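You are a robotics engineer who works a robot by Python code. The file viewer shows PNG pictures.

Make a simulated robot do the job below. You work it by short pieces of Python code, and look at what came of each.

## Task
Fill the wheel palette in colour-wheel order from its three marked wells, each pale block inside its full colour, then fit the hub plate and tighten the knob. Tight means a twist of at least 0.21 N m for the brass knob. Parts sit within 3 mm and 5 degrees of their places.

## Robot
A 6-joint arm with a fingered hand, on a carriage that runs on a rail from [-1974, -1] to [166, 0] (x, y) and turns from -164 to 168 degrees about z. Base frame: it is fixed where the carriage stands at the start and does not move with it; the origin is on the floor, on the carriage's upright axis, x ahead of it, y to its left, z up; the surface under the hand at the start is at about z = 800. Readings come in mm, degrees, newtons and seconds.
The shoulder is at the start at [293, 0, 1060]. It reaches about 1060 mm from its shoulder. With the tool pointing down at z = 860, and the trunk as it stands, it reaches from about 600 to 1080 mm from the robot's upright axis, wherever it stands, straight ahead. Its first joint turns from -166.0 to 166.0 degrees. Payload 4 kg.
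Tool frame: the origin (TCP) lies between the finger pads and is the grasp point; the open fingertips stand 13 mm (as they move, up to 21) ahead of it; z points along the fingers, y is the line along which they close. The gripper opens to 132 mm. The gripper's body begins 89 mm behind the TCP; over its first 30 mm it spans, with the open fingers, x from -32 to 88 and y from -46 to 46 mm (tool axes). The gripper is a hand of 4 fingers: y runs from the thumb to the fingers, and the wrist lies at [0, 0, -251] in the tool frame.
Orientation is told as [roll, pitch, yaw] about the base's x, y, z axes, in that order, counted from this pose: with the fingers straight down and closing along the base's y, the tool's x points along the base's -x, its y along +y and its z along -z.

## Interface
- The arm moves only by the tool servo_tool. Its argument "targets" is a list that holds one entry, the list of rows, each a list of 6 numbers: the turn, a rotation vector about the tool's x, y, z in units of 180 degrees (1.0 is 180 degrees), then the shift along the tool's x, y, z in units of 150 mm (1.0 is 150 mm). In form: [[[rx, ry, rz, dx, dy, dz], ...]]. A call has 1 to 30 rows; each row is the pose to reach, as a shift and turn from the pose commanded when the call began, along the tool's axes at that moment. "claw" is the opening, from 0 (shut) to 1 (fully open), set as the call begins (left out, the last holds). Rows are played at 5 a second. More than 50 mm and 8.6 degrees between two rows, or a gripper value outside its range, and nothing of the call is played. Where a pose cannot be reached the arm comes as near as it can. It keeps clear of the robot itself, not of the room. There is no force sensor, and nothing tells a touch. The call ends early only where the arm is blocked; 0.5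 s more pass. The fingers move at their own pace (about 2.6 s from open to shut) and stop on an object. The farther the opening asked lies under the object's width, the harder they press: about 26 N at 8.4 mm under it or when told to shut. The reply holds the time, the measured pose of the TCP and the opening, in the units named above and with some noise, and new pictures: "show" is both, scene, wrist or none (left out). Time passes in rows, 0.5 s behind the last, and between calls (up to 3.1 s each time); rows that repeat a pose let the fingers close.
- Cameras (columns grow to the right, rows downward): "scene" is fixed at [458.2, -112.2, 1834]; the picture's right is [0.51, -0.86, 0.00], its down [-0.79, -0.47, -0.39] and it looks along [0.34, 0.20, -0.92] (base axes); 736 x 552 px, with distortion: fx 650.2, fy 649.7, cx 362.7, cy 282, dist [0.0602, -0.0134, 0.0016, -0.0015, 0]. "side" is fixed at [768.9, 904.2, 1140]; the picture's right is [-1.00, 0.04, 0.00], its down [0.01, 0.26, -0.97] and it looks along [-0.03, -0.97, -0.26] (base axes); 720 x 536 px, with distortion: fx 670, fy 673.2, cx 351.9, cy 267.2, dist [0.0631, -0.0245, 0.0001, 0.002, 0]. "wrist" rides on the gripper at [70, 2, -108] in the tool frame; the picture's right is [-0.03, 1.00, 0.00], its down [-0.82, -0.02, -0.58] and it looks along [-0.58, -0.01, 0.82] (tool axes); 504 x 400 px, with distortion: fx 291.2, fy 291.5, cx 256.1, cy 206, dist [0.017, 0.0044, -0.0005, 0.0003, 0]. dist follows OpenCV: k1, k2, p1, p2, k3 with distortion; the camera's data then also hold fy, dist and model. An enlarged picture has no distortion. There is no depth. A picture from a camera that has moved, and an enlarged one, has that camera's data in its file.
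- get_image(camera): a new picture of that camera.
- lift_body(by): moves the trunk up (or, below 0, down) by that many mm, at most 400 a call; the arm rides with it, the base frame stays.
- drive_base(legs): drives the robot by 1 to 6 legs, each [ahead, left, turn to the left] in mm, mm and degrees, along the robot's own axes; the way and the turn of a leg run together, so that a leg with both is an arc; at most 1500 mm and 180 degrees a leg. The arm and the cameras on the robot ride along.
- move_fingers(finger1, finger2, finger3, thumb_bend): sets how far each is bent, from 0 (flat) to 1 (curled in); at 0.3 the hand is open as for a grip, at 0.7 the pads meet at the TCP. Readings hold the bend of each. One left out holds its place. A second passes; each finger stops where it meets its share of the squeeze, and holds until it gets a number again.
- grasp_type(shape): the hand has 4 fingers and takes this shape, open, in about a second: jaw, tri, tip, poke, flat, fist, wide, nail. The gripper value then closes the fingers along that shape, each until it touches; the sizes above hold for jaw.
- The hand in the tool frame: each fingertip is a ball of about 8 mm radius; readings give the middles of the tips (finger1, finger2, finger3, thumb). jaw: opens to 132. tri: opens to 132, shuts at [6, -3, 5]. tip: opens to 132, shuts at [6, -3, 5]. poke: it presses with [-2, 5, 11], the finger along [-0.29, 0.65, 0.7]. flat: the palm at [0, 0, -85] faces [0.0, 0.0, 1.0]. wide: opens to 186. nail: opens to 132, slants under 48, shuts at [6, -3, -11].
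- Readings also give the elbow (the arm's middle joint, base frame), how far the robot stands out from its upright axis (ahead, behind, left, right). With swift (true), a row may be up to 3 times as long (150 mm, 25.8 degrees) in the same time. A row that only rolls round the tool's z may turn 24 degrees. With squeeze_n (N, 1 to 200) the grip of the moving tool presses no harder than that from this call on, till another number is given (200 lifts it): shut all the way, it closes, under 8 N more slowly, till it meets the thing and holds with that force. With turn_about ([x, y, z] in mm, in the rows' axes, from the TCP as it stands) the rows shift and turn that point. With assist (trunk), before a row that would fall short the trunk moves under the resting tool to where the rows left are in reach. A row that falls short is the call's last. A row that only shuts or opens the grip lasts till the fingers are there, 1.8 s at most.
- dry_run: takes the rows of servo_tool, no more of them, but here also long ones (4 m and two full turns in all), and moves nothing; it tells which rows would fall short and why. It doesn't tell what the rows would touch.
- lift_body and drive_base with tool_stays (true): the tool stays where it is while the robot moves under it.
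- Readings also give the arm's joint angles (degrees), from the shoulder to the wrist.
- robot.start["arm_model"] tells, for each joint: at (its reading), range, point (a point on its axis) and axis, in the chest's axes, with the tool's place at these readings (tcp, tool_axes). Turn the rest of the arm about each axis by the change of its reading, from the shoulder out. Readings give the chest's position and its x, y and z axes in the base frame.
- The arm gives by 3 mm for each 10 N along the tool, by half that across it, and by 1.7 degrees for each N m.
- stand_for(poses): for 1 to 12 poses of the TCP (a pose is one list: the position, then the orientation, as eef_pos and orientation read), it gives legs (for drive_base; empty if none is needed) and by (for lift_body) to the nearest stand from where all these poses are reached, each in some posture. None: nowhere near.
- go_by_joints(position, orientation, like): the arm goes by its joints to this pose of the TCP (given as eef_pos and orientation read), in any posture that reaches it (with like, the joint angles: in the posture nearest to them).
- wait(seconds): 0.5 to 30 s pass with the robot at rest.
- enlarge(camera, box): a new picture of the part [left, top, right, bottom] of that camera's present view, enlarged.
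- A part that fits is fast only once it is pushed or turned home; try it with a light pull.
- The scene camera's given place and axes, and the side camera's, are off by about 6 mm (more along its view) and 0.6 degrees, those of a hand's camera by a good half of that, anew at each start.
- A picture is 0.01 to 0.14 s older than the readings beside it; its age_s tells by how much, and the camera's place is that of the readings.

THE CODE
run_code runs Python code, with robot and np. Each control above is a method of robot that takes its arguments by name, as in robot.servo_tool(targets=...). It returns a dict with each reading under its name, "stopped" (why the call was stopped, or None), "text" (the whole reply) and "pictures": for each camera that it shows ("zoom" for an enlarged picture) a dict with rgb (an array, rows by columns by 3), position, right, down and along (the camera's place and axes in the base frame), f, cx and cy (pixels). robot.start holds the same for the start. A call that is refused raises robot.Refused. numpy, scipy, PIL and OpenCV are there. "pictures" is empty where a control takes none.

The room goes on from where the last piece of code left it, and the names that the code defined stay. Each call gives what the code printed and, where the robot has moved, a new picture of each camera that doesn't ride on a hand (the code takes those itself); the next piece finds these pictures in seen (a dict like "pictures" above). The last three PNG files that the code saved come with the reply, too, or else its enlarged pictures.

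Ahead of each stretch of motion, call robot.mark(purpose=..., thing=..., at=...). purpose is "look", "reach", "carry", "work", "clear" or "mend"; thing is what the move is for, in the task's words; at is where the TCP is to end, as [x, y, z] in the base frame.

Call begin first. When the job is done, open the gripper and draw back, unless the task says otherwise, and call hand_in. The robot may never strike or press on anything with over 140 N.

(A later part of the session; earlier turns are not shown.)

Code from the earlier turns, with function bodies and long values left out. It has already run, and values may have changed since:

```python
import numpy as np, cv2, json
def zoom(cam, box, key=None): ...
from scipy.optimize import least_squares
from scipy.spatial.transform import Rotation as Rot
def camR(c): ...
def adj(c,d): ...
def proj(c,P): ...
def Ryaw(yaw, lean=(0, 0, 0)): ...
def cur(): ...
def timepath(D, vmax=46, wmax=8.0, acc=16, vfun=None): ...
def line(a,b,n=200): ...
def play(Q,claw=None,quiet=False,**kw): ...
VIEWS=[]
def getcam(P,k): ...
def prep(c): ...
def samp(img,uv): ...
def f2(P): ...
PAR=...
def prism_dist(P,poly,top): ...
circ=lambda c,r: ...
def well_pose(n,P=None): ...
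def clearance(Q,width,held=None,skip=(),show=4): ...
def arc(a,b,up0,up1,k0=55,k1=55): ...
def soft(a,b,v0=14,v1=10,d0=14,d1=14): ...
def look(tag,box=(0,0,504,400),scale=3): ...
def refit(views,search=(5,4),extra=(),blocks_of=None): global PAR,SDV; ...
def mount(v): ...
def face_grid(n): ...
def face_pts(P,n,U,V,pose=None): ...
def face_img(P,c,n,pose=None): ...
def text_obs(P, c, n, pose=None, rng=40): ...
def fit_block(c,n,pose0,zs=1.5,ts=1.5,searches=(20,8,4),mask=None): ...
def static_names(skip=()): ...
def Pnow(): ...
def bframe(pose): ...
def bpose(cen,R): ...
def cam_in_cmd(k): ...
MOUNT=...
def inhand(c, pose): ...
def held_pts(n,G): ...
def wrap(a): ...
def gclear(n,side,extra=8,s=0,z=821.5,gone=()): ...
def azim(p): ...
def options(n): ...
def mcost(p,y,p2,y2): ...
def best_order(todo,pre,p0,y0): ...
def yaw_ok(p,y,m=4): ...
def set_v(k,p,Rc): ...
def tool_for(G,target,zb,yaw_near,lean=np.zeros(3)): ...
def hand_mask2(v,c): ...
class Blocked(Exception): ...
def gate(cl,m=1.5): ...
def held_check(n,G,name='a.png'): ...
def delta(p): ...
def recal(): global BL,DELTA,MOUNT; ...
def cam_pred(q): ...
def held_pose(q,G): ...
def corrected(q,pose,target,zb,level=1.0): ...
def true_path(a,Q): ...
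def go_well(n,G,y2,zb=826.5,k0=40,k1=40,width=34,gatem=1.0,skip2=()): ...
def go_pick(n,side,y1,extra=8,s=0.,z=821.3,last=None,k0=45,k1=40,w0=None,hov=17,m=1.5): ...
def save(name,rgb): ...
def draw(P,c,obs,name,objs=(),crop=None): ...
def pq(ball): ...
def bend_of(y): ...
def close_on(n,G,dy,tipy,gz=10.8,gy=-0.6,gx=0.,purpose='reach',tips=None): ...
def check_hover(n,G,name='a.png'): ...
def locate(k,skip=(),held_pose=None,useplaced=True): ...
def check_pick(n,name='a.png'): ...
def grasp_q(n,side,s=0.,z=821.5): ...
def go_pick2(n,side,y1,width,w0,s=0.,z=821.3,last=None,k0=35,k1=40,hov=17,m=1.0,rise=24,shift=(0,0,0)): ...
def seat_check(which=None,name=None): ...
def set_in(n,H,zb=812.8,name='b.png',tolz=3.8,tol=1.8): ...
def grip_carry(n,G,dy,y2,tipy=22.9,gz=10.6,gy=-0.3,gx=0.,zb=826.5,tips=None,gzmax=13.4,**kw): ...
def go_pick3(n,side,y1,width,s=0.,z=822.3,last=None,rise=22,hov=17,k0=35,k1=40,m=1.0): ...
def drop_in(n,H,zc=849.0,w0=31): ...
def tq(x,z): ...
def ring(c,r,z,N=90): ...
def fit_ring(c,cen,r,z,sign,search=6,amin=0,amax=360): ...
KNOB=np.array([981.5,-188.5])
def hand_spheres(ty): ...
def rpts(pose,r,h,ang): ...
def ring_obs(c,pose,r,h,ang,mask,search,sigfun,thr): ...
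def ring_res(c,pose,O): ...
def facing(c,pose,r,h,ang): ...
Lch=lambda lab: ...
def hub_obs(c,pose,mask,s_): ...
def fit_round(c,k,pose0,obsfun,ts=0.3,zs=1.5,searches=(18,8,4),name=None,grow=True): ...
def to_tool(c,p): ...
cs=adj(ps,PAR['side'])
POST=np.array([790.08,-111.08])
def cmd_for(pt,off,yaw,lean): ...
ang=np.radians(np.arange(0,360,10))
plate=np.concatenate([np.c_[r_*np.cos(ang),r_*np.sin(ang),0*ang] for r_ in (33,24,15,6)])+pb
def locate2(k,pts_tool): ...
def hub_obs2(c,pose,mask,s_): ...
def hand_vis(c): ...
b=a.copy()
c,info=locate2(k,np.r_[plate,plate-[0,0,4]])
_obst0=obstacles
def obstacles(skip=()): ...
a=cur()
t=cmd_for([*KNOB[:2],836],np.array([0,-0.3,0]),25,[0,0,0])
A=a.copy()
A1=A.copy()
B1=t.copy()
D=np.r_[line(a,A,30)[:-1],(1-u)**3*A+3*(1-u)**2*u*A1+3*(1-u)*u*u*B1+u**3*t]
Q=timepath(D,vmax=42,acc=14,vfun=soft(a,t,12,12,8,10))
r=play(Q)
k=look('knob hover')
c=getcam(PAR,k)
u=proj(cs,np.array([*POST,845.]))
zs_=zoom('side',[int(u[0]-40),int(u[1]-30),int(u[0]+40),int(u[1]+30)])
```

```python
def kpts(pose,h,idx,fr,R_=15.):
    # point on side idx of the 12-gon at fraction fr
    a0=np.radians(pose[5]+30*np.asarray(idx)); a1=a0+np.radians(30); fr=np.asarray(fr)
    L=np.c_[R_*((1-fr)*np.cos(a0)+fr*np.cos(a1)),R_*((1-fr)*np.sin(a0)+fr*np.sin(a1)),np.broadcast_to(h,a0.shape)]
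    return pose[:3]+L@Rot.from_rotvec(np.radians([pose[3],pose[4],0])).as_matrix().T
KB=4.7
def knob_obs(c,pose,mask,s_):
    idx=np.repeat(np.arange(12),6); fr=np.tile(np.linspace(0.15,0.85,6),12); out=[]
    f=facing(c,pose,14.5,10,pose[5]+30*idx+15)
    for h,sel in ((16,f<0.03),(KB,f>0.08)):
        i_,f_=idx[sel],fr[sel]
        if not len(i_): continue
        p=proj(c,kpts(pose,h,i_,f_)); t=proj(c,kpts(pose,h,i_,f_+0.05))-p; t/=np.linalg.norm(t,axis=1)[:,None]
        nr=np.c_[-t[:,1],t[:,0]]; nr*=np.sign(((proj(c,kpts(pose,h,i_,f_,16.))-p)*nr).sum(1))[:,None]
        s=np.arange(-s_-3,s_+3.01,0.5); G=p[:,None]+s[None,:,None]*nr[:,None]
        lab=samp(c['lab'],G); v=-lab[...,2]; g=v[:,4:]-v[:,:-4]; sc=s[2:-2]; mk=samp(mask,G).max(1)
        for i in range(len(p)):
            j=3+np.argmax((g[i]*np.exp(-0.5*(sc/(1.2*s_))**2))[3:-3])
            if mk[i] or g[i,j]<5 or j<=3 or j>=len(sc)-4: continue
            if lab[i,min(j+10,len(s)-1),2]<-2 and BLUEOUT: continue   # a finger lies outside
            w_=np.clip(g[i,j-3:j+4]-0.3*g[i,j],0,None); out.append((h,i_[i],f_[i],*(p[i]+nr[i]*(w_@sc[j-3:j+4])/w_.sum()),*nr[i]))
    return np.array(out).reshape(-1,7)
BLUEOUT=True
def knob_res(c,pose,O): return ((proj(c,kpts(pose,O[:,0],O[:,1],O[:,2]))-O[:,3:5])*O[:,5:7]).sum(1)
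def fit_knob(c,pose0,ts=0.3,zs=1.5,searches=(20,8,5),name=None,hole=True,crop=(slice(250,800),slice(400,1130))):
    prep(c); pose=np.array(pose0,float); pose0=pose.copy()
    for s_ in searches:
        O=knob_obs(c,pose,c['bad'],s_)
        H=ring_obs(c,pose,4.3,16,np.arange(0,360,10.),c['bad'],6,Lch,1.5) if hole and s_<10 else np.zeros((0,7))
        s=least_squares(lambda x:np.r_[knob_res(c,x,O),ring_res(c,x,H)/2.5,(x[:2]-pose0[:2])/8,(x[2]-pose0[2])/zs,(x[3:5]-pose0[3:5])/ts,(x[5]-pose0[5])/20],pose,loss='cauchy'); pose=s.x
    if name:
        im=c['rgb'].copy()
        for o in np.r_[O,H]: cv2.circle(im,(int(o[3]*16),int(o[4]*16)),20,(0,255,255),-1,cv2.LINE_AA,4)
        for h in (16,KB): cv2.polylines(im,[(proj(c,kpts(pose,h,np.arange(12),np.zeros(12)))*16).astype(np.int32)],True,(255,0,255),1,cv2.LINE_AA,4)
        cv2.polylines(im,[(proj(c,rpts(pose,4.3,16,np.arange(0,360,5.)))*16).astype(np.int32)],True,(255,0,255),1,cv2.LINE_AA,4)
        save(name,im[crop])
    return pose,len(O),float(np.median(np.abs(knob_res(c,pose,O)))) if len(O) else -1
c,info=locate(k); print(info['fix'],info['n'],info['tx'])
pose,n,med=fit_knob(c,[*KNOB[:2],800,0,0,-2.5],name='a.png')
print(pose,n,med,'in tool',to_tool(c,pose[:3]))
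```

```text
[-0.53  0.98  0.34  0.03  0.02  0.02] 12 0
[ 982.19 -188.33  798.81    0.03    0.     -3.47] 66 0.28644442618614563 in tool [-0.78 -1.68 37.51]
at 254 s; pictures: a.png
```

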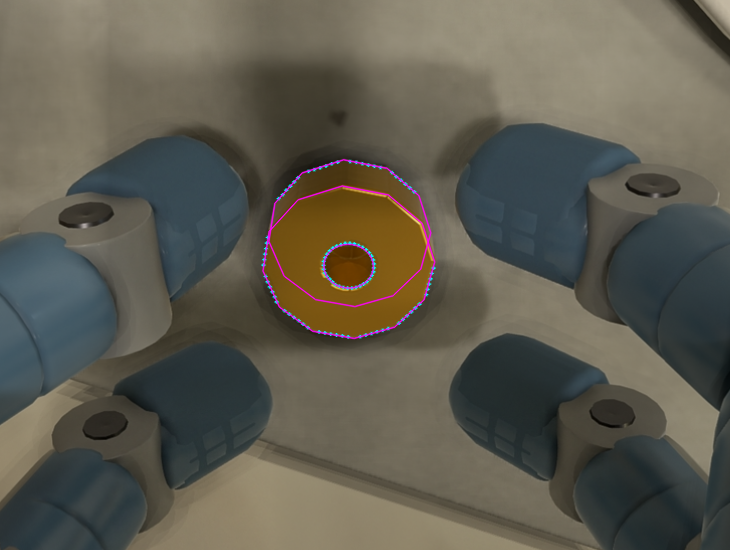

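```python
a=cur(); R=Ryaw(a[3],a[4:7])
t=a.copy(); t[:3]+=R@np.array([-1.0,-1.45,20.0])
Q=timepath(line(a,t,40),vmax=10,acc=8); Q[0,:2]=t[:2]*0.6+a[:2]*0.4; Q[1:,:2]=t[:2]; print(Q)
gate(clearance(true_path(a,Q),30,skip=['knob']),1.5)
r=play(Q)
k=look('knob down'); set_v(k,*cam_pred(cur())); c=getcam(PAR,k)
pose,n,med=fit_knob(c,[*pose[:2],799,0,0,-3],name='a.png')
print(pose,n,med,'in tool',to_tool(c,pose[:3]))
u=proj(cs,np.array([*KNOB[:2],812.])); z=zoom('side',[int(u[0]-40),int(u[1]-35),int(u[0]+40),int(u[1]+25)]); save('b.png',np.clip(255*(z['rgb']/255.)**0.7,0,255).astype(np.uint8))
```

```text
[[ 982.86 -187.04  833.08   25.      0.      0.      0.  ]
 [ 983.47 -187.39  825.73   25.      0.      0.      0.  ]
 [ 983.47 -187.39  818.37   25.      0.      0.      0.  ]
 [ 983.47 -187.39  815.73   25.      0.      0.      0.  ]]
clearance [(5.0, 'wall', 2.0), (26.4, 'disc', 4.0), (32.6, 'toy', 2.0), (36.0, 'yellow green', 4.0)]
t 255.3 pos [985.1, -186.1, 815.0] ori [-0.1, -0.1, 25.1] w 30.6 stop None | cmd [ 983.47 -187.39  815.73] 25.0 [0. 0. 0.]
   tips [[17.3, 22.8, 4.6], [-18.7, 22.6, 5.4], [-18.0, -22.8, 5.0], [18.3, -22.8, 4.8]] J [15.1, 58.7, 0.0, 65.8, 0.0, 55.4, -130.1]
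[ 982.08 -189.47  799.03    0.06    0.11   -3.54] 66 0.44461519271303407 in tool [ 0.88  0.03 16.97]
at 255 s; pictures: scene, side, a.png, b.png
```

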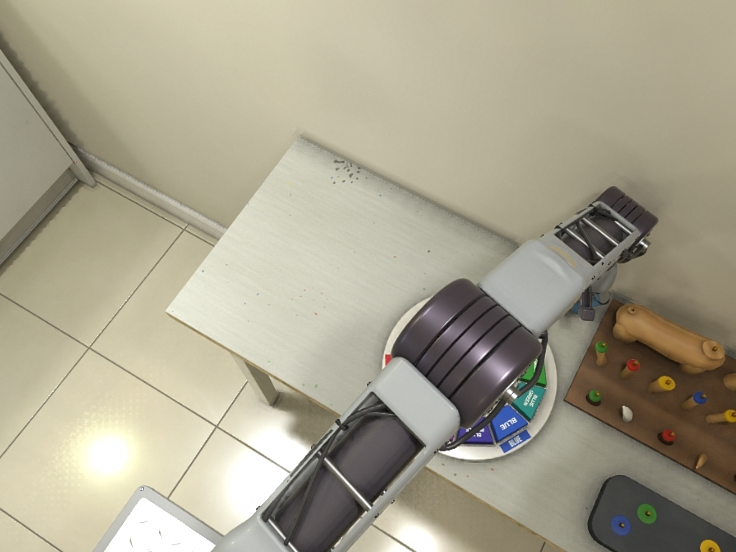

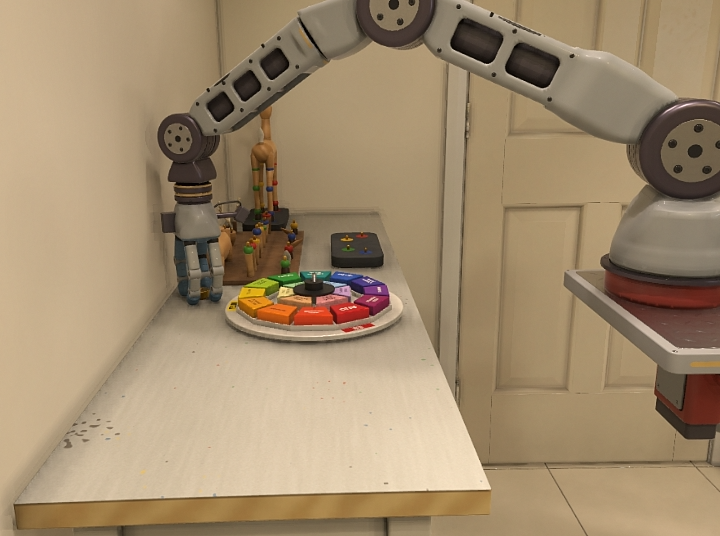

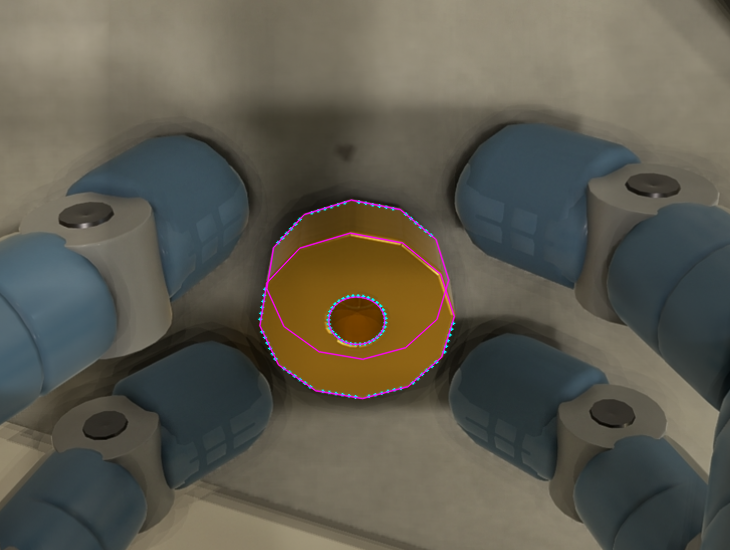

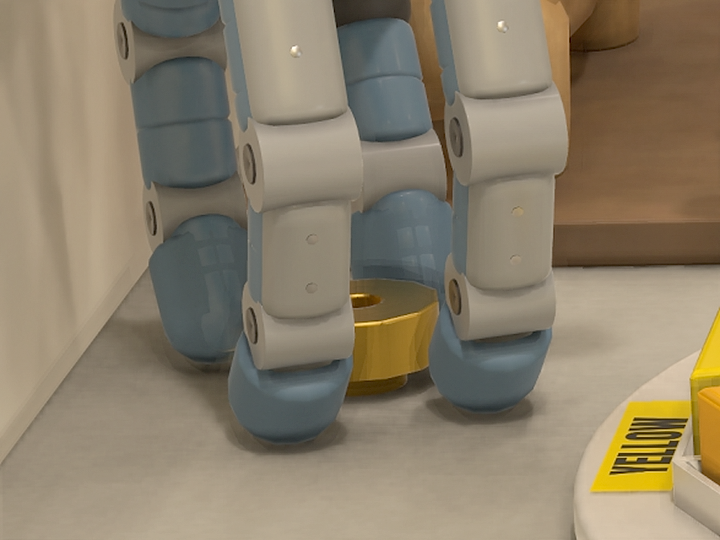

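```python
t=cur()
r=play([t,t],claw=0,squeeze_n=16)
print(r['bend'])
k=look('knob gripped'); set_v(k,*cam_pred(cur())); c=getcam(PAR,k)
pose2,n,med=fit_knob(c,pose,name='a.png',ts=1.5,searches=(10,6,5))
print(pose2,n,med,'in tool',to_tool(c,pose2[:3]))
save('b.png',VIEWS[k]['M']['rgb'][250:800,400:1130])
u=proj(cs,np.array([*KNOB[:2],812.])); z=zoom('side',[int(u[0]-40),int(u[1]-35),int(u[0]+40),int(u[1]+25)]); save('c.png',np.clip(255*(z['rgb']/255.)**0.7,0,255).astype(np.uint8))
```

```text
t 257.0 pos [983.9, -185.6, 814.4] ori [-0.1, -0.1, 25.1] w 0.0 stop None | cmd [ 983.47 -187.39  815.73] 25.0 [0. 0. 0.]
   tips [[17.7, 9.0, 6.1], [-17.8, 9.0, 6.7], [-17.8, -6.9, 6.2], [18.7, -7.1, 5.6]] J [15.1, 58.6, 0.0, 65.8, 0.0, 55.5, -130.1]
[0.69, 0.69, 0.7, 0.7]
[ 982.15 -188.75  799.32   -0.44    0.7    -9.26] 26 0.16267730896320115 in tool [ 0.51  0.66 16.68]
at 257 s; pictures: scene, side, a.png, b.png, c.png
```

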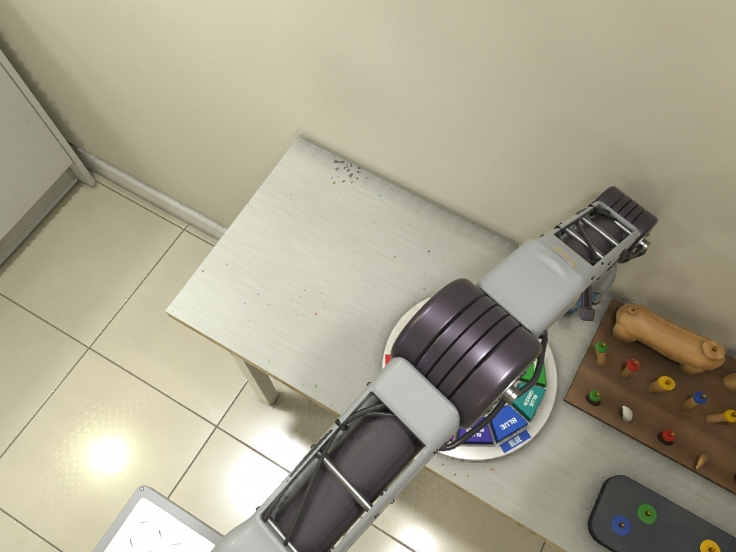

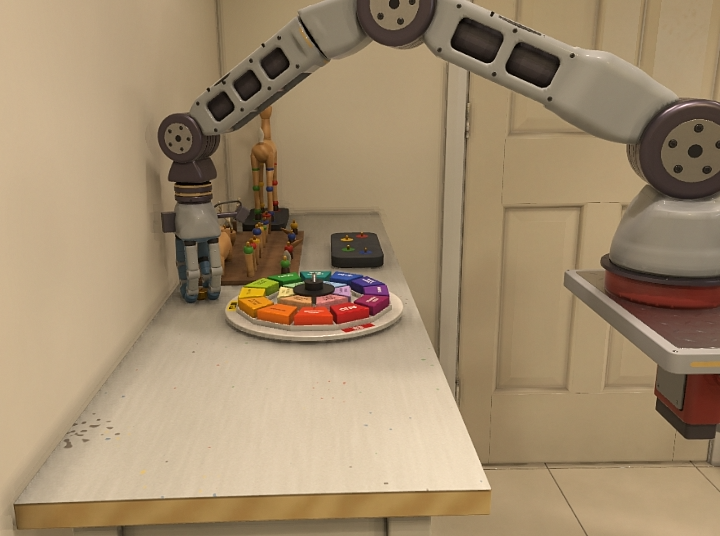

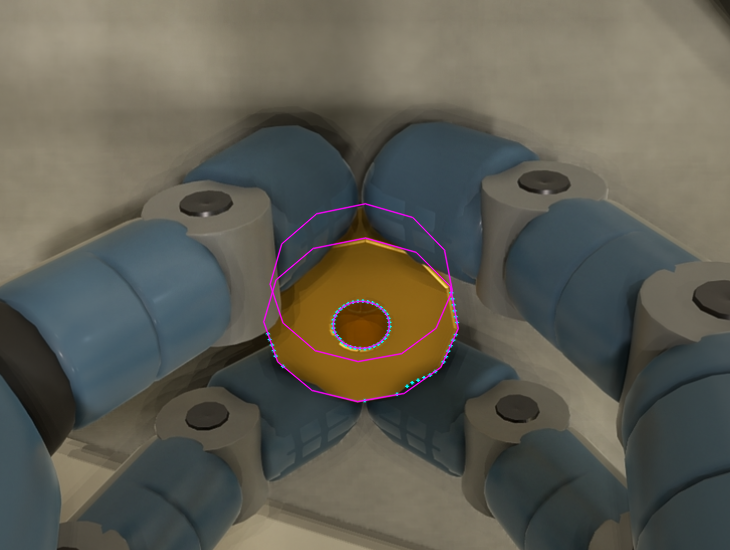

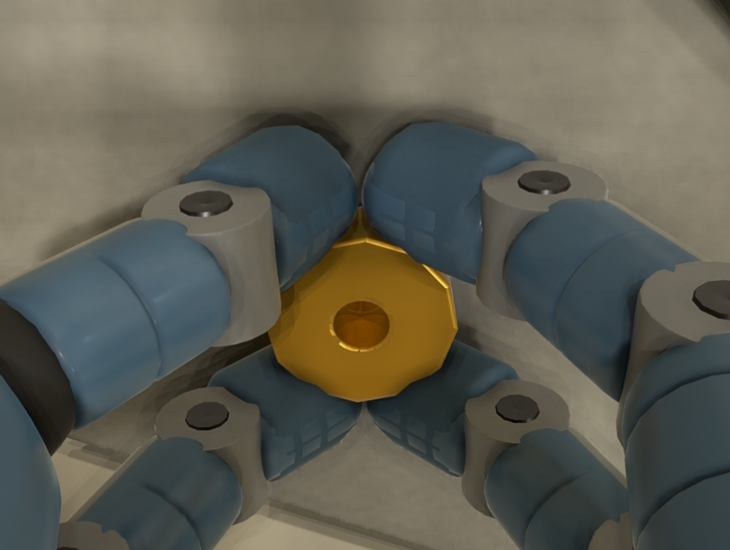

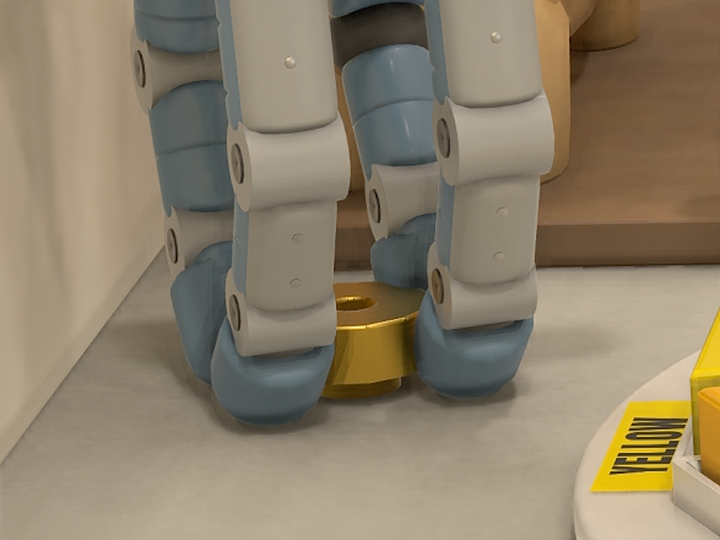

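```python
kb=np.array([0.5,0.6,16.7])
tk=cmd_for([*POST,868],kb,62,[0,0,0]); tk[:2]+=[0.45,-0.95]; print(tk)
robot.mark(purpose='carry',thing='brass knob',at=[float(x) for x in tk[:3]])
a=cur(); t=a.copy(); t[2]+=20; t[0]-=1
r=play([a+(t-a)*f for f in (0.2,0.6,1.0)])
k=look('knob lifted'); set_v(k,*cam_pred(cur())); c=getcam(PAR,k)
p0=pose2.copy(); p0[:3]+=t[:3]-a[:3]
pose2,n,med=fit_knob(c,p0,name='a.png',ts=1.5,searches=(10,6,5))
print(pose2,n,med,'in tool',to_tool(c,pose2[:3]))
u=proj(cs,np.array([*KNOB[:2],825.])); z=zoom('side',[int(u[0]-40),int(u[1]-35),int(u[0]+40),int(u[1]+25)]); save('c.png',np.clip(255*(z['rgb']/255.)**0.7,0,255).astype(np.uint8))
```

```text
[ 791.   -110.47  884.06   62.      0.      0.      0.  ]
t 258.0 pos [982.8, -186.6, 834.0] ori [-0.1, -0.1, 25.1] w 0.0 stop None | cmd [ 982.47 -187.39  835.73] 25.0 [0. 0. 0.]
   tips [[18.1, 6.0, 3.8], [-18.0, 1.0, 2.7], [-18.0, -4.5, 6.1], [21.4, 0.4, 3.4]] J [15.2, 56.9, 0.0, 66.2, 0.0, 56.8, -130.2]
[ 981.15 -189.6   820.19   -0.23    0.44  -13.6 ] 17 0.14012795806423478 in tool [ 0.87 -0.12 15.8 ]
at 258 s; pictures: scene, side, a.png, c.png
```

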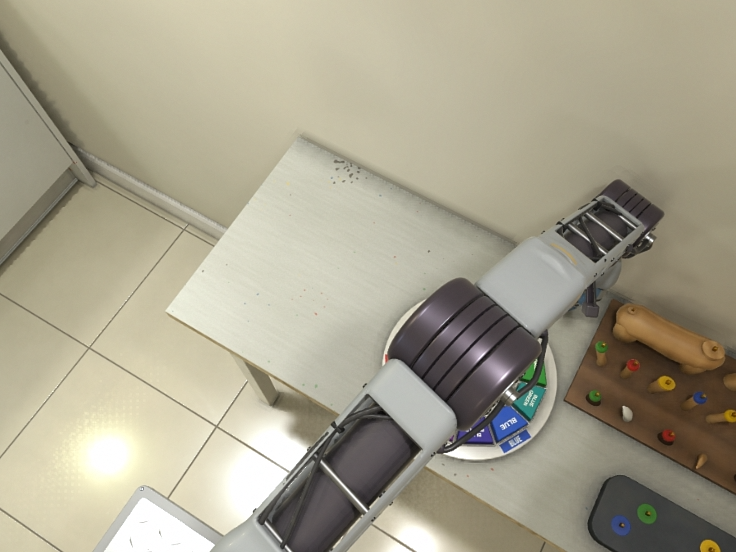

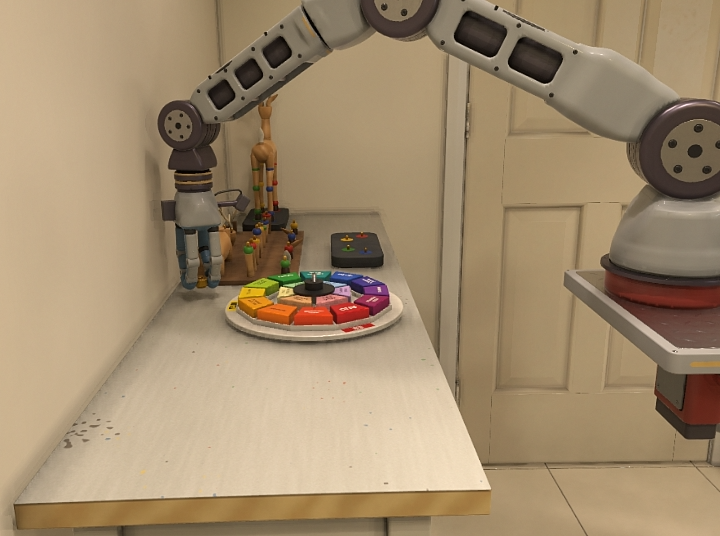

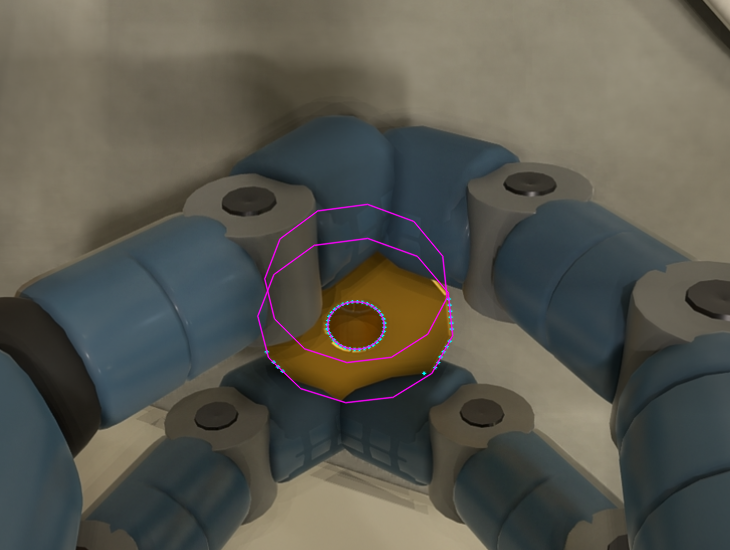

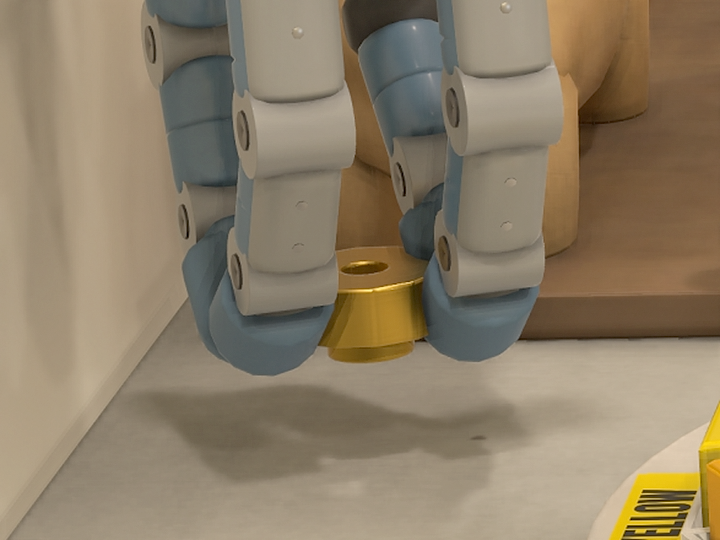

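```python
kb=np.array([0.8,0.0,15.8])
tk=cmd_for([*POST,869],kb,62,[0,0,0]); tk[:2]+=[0.45,-0.95]; print(tk)
a=cur(); t=tk
u=np.linspace(0,1,240)[:,None]; A1=a.copy(); A1[:3]+=[-6,2,62]; B1=t.copy(); B1[:3]+=[50,-20,24]
D=(1-u)**3*a+3*(1-u)**2*u*A1+3*(1-u)*u*u*B1+u**3*t
Q=timepath(D,vmax=36,acc=10,wmax=7,vfun=soft(a,t,30,10,8,10)); print(np.round(Q[:,:4],1))
knobpts=np.concatenate([np.c_[r_*np.cos(ang),r_*np.sin(ang),0*ang-h_] for r_,h_ in ((8,0),(4,0),(15,4.7))])+kb
gate(clearance(true_path(a,Q),4,held=knobpts,skip=['knob']),1.5)
r=play(Q)
k=look('knob hover post'); c,info=locate2(k,np.r_[knobpts,knobpts-[0,0,11]]); print(info['fix'],info['tx'])
Rt=camR(c).T@MOUNT[1]; pt=c['position']-Rt@MOUNT[0]
pose2,n,med=fit_knob(c,np.r_[pt+Rt@kb,0,0,-13.6+37],name='a.png',ts=1.5,searches=(10,6,5))
print(pose2,n,med,'in tool',to_tool(c,pose2[:3]),'rel post',pose2[:2]-POST)
save('b.png',VIEWS[k]['M']['rgb'][250:800,400:1130])
u=proj(cs,np.array([*POST,865.])); zs_=zoom('side',[int(u[0]-40),int(u[1]-30),int(u[0]+40),int(u[1]+30)]); save('c.png',zs_['rgb'])
```

```text
[ 790.61 -109.92  884.16   62.      0.      0.      0.  ]
[[ 981.8 -187.1  840.2   25.1]
 [ 977.  -185.3  852.8   26. ]
 [ 962.3 -179.4  869.1   29.5]
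 [ 936.9 -169.1  882.9   35.6]
 [ 908.3 -157.5  891.2   42.3]
 [ 878.  -145.2  895.3   49. ]
 [ 846.3 -132.4  895.8   55.2]
 [ 820.8 -122.1  893.    59.4]
 [ 803.9 -115.3  889.2   61.3]
 [ 794.5 -111.5  885.9   61.9]
 [ 790.6 -109.9  884.2   62. ]]
clearance [(6.0, 'wall', 0.0), (7.0, 'post', 11.0), (19.0, 'boss', 11.0), (31.0, 'plate', 11.0)]
t 260.7 pos [792.1, -109.8, 884.8] ori [-0.1, 0.0, 62.0] w 0.0 stop None | cmd [ 790.61 -109.92  884.16] 62.0 [0. 0. 0.]
   tips [[18.2, 7.0, 5.5], [-18.0, 1.0, 2.7], [-18.0, -4.5, 6.1], [21.0, 1.2, 2.1]] J [12.4, 30.0, 0.0, 111.9, -0.1, 37.9, -164.4]
[-0.06 -0.09  0.22 -0.16 -0.07  0.05] 14
[ 790.58 -112.45  869.09    0.      0.     23.4 ] 0 -1 in tool [ 0.8 -0.  15.8] rel post [ 0.5  -1.37]
at 261 s; pictures: scene, side, a.png, b.png, c.png
```

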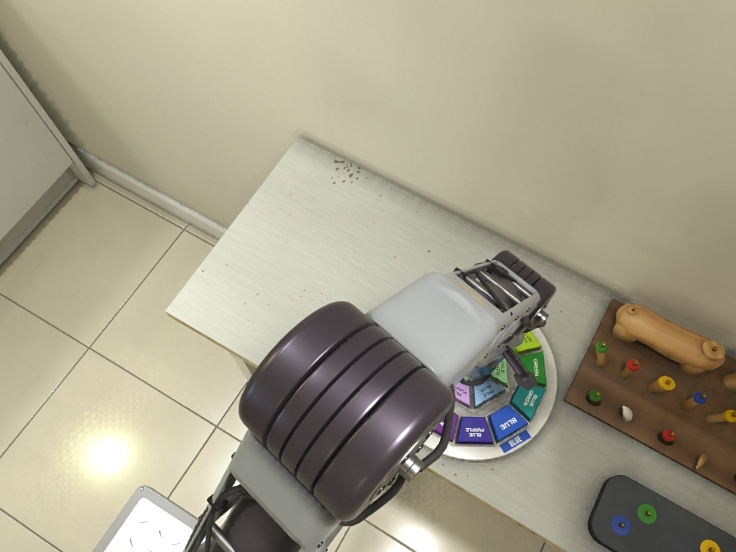

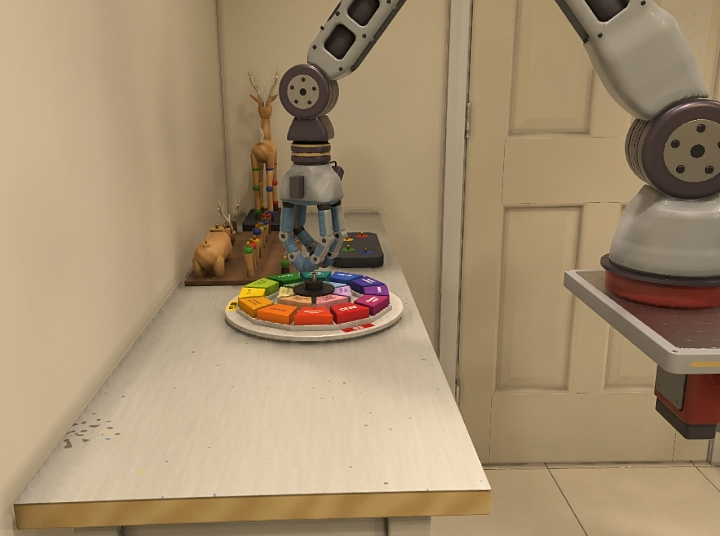

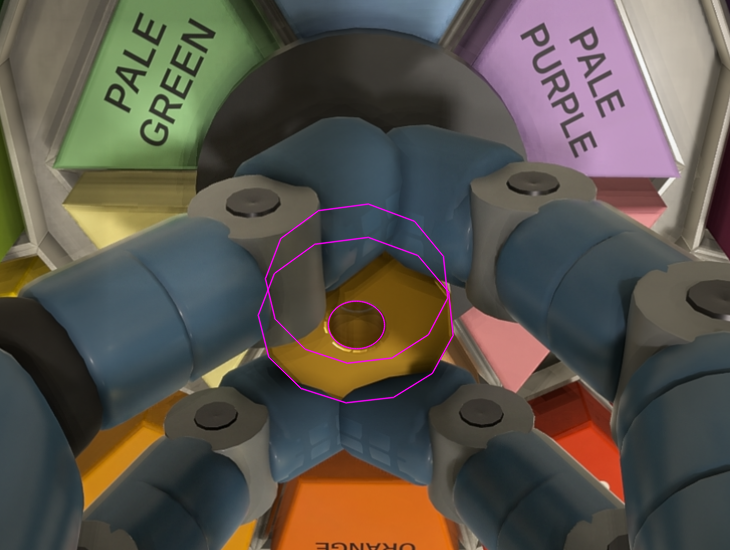

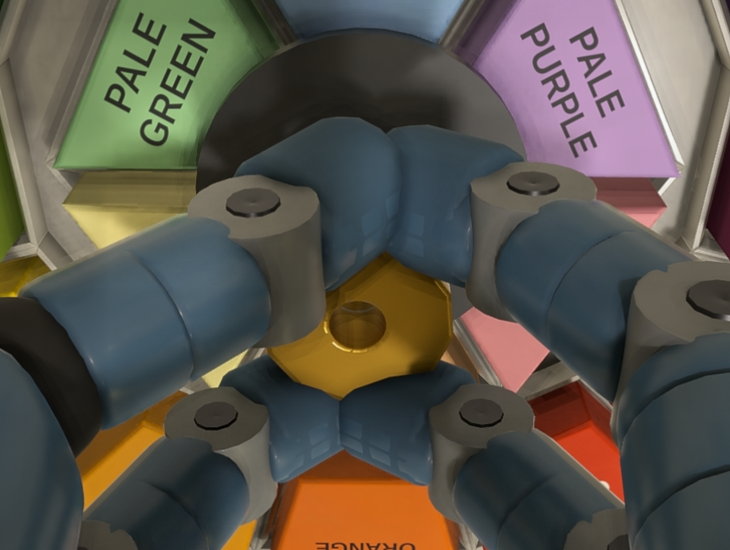

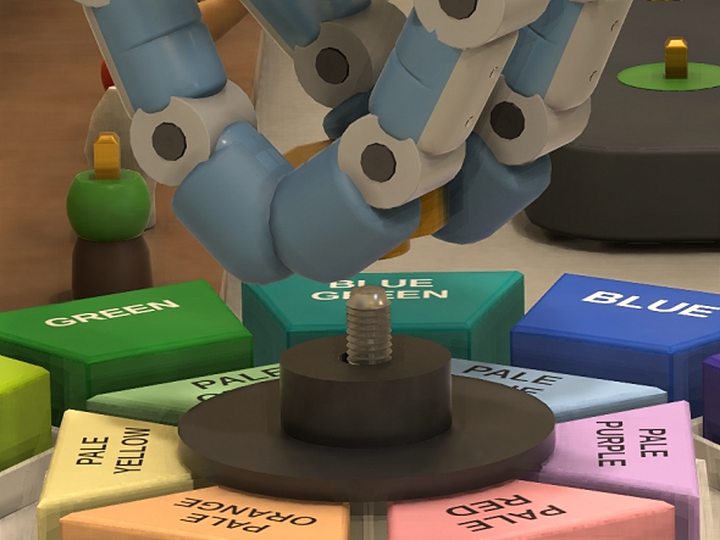

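```python
def draw_knob(cz,im,pose,col=(255,0,255),sc=1):
    A=np.arange(0,360,5.)
    for pts in (kpts(pose,16,np.arange(12),np.zeros(12)),kpts(pose,KB,np.arange(12),np.zeros(12)),rpts(pose,8,0,A),rpts(pose,4.3,16,A)):
        cv2.polylines(im,[(((proj(cz,pts)+0.5)*sc-0.5)*16).astype(np.int32)],True,col,1,cv2.LINE_AA,4)
def side_ov(zz,pose,name,box,sc=4):
    cz=adj(zz,PAR['side']); im=cv2.resize(np.clip(255*(zz['rgb']/255.)**0.7,0,255).astype(np.uint8),None,fx=sc,fy=sc,interpolation=cv2.INTER_CUBIC)
    if pose is not None: draw_knob(cz,im,pose,sc=sc)
    save(name,im[box[1]*sc:box[3]*sc,box[0]*sc:box[2]*sc])
side_ov(zs_,pose2,'a.png',(270,130,470,290))
side_ov(zs_,None,'b.png',(270,130,470,290))
side_ov(z,np.array([981.15+0.5,-189.6+1,820.19-1,0,0,-13.6]),'c.png',(270,225,470,385))
```

```text
at 261 s; pictures: a.png, b.png, c.png
```

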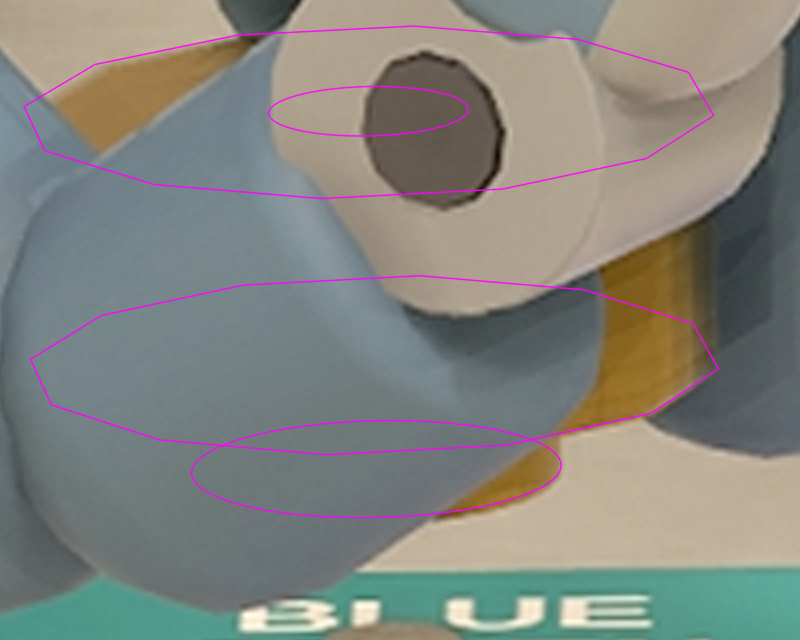

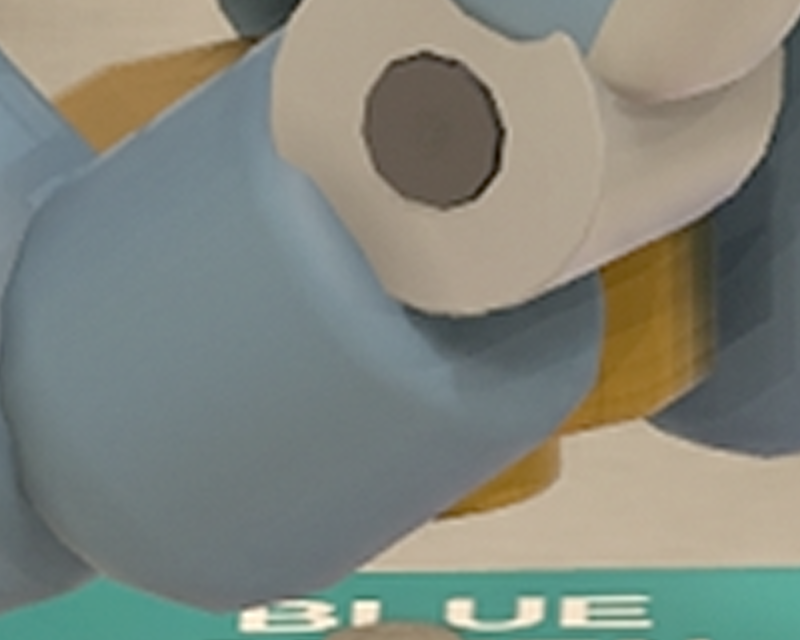

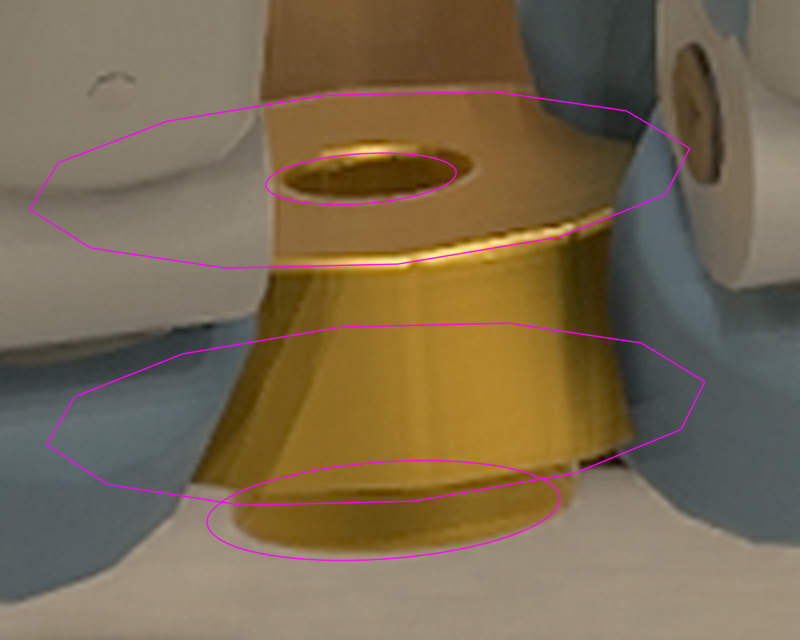

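```python
a=cur(); b=a.copy(); b[:2]+=[-0.5,1.35]; b[2]-=3
t=b.copy(); t[2]=a[2]-9.5
r=play(np.array([b,b+(t-b)*0.55,t]))
def knob_state(tag,phase,name='a.png',kb_=None):
    global k,c
    k=look(tag); c,info=locate2(k,np.r_[knobpts,knobpts-[0,0,11]])
    Rt=camR(c).T@MOUNT[1]; pt=c['position']-Rt@MOUNT[0]
    print('fix',np.round(info['fix'],2),info['tx'],'TCP by camera',np.round(pt,2),'post tip in tool',np.round(to_tool(c,[*POST,862]),2))
    return pt,Rt
pt,Rt=knob_state('knob on tip',23.4)
save('a.png',VIEWS[k]['M']['rgb'][250:800,400:1130])
u=proj(cs,np.array([*POST,865.])); SB=[int(u[0]-40),int(u[1]-30),int(u[0]+40),int(u[1]+30)]; zs_=zoom('side',SB)
side_ov(zs_,np.r_[pt+Rt@kb,0,0,23.4],'b.png',(270,180,470,370))
```

```text
t 261.6 pos [790.3, -108.3, 874.1] ori [-0.1, 0.0, 62.0] w 0.0 stop None | cmd [ 790.11 -108.57  874.66] 62.0 [0. 0. 0.]
   tips [[18.2, 7.0, 5.5], [-18.0, 1.0, 2.7], [-18.0, -4.5, 6.1], [21.0, 1.2, 2.1]] J [12.2, 30.9, 0.0, 112.3, -0.1, 36.7, -164.1]
fix [-0.6   0.63 -0.08 -0.12 -0.    0.04] 16 TCP by camera [ 789.78 -109.57  875.09] post tip in tool [ 1.17 -0.96 13.09]
at 262 s; pictures: scene, side, a.png, b.png
```

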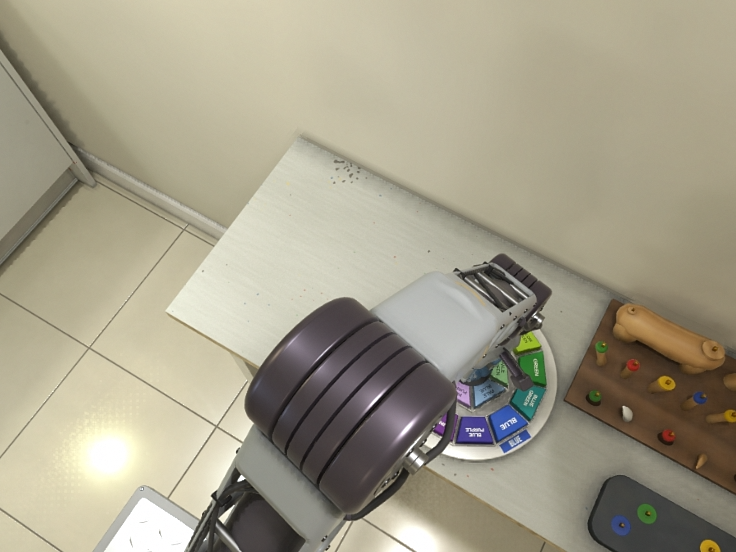

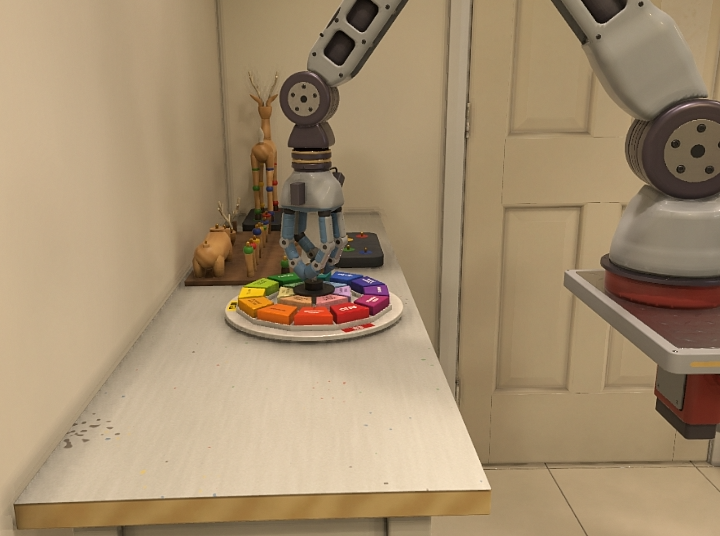

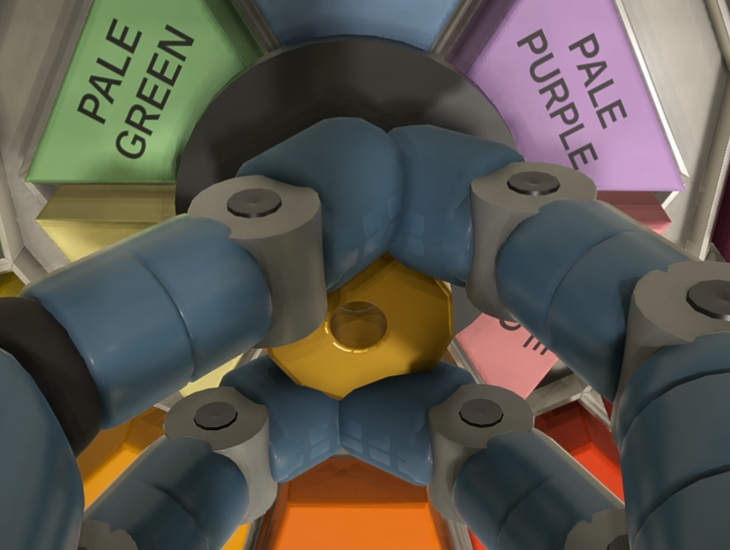

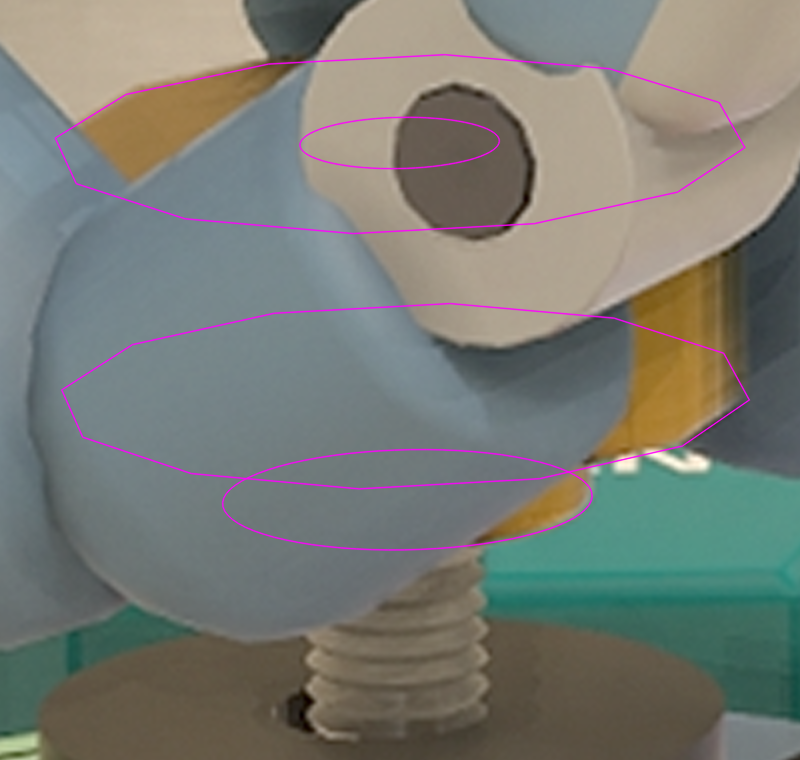

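```python
a=cur(); b=a.copy(); b[:2]+=[0.35,-0.9]; b[2]-=1.2; b[3]-=4
Q=[b]
for dy,dz in ((8,1.0),(8,0.6),(8.,0.2),(8,0.1)):
    q=Q[-1].copy(); q[3]-=dy; q[2]-=dz; Q.append(q)
robot.mark(purpose='work',thing='brass knob',at=[float(x) for x in Q[-1][:3]])
r=play(np.array(Q))
pt,Rt=knob_state('knob start',0)
save('a.png',VIEWS[k]['M']['rgb'][250:800,400:1130])
zs_=zoom('side',SB)
side_ov(zs_,np.r_[pt+Rt@kb,0,0,23.4-36],'b.png',(270,190,470,380))
```

```text
t 263.0 pos [792.0, -109.0, 872.1] ori [-0.2, 0.0, 25.8] w 0.0 stop None | cmd [ 790.46 -109.47  871.56] 26.0 [0. 0. 0.]
   tips [[18.2, 7.0, 5.5], [-18.0, 1.0, 2.7], [-18.0, -4.5, 6.1], [21.0, 1.2, 2.1]] J [12.2, 31.3, 0.0, 112.2, -0.2, 36.4, -127.9]
fix [ 0.29  0.94  0.33 -0.17  0.    0.03] 15 TCP by camera [ 791.02 -110.22  872.44] post tip in tool [ 1.21 -0.33 10.45]
at 263 s; pictures: scene, side, a.png, b.png
```

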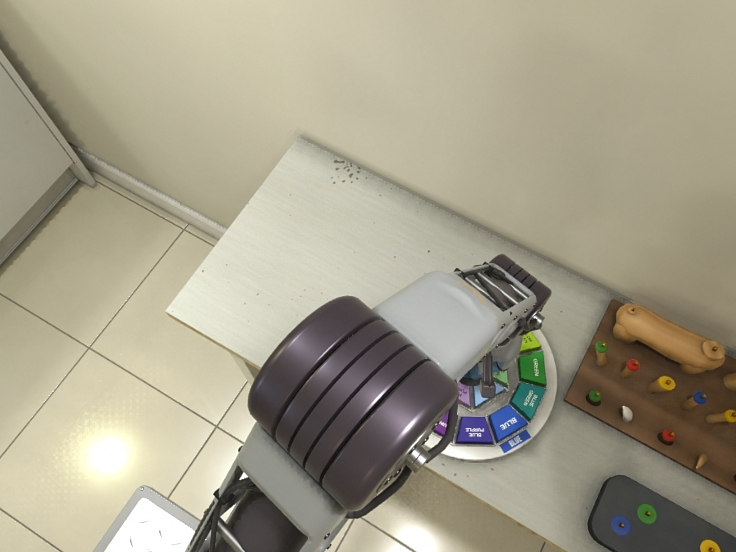

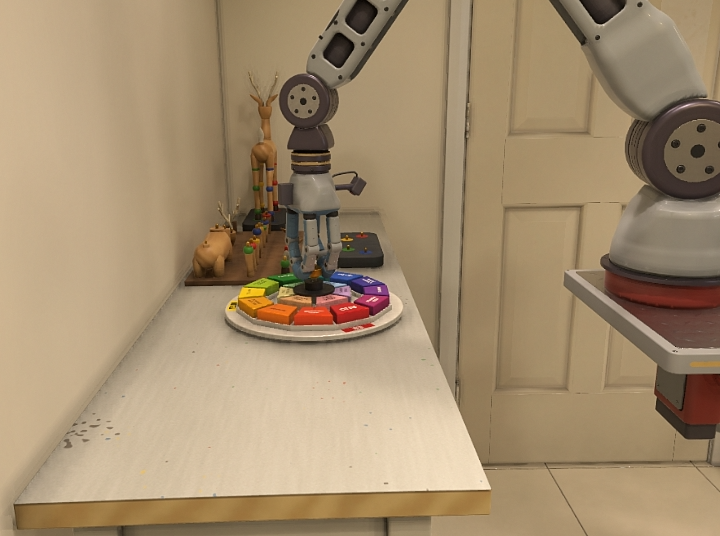

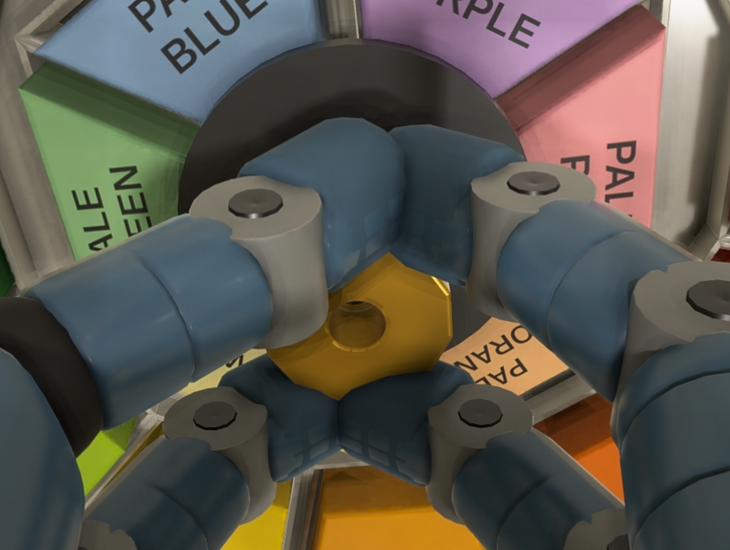

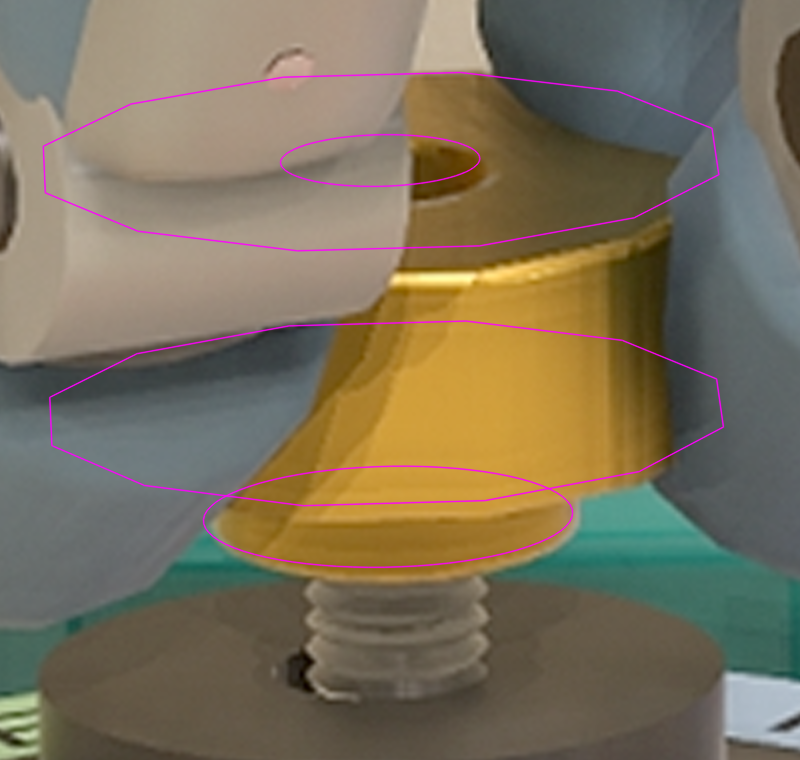

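```python
a=cur(); b=a.copy(); b[:2]+=[-0.3,-0.4]; b[2]-=0.9; b[3]-=6
Q=[b]
for dy,dz in ((8.4,0.8),(8.4,0.5),(8.4,0.2),(8.4,0.1),(8.4,0.0)):
    q=Q[-1].copy(); q[3]-=dy; q[2]-=dz; Q.append(q)
r=play(np.array(Q))
pt,Rt=knob_state('knob start 2',0)
save('a.png',VIEWS[k]['M']['rgb'][250:800,400:1130])
zs_=zoom('side',SB)
side_ov(zs_,np.r_[pt+Rt@kb,0,0,23.4-84],'b.png',(270,190,470,380))
```

```text
t 264.8 pos [792.5, -110.0, 869.7] ori [0.1, -0.2, -22.2] w 0.0 stop None | cmd [ 790.16 -109.87  869.06] -22.0 [0. 0. 0.]
   tips [[18.2, 7.0, 5.5], [-18.0, 1.0, 2.7], [-18.0, -4.5, 6.1], [21.0, 1.2, 2.1]] J [12.5, 31.5, 0.0, 112.2, 0.1, 36.2, -80.4]
fix [ 0.68  0.32  0.92  0.    0.04 -0.05] 15 TCP by camera [ 791.04 -111.01  870.58] post tip in tool [ 0.85 -0.43  8.58]
at 265 s; pictures: scene, side, a.png, b.png
```

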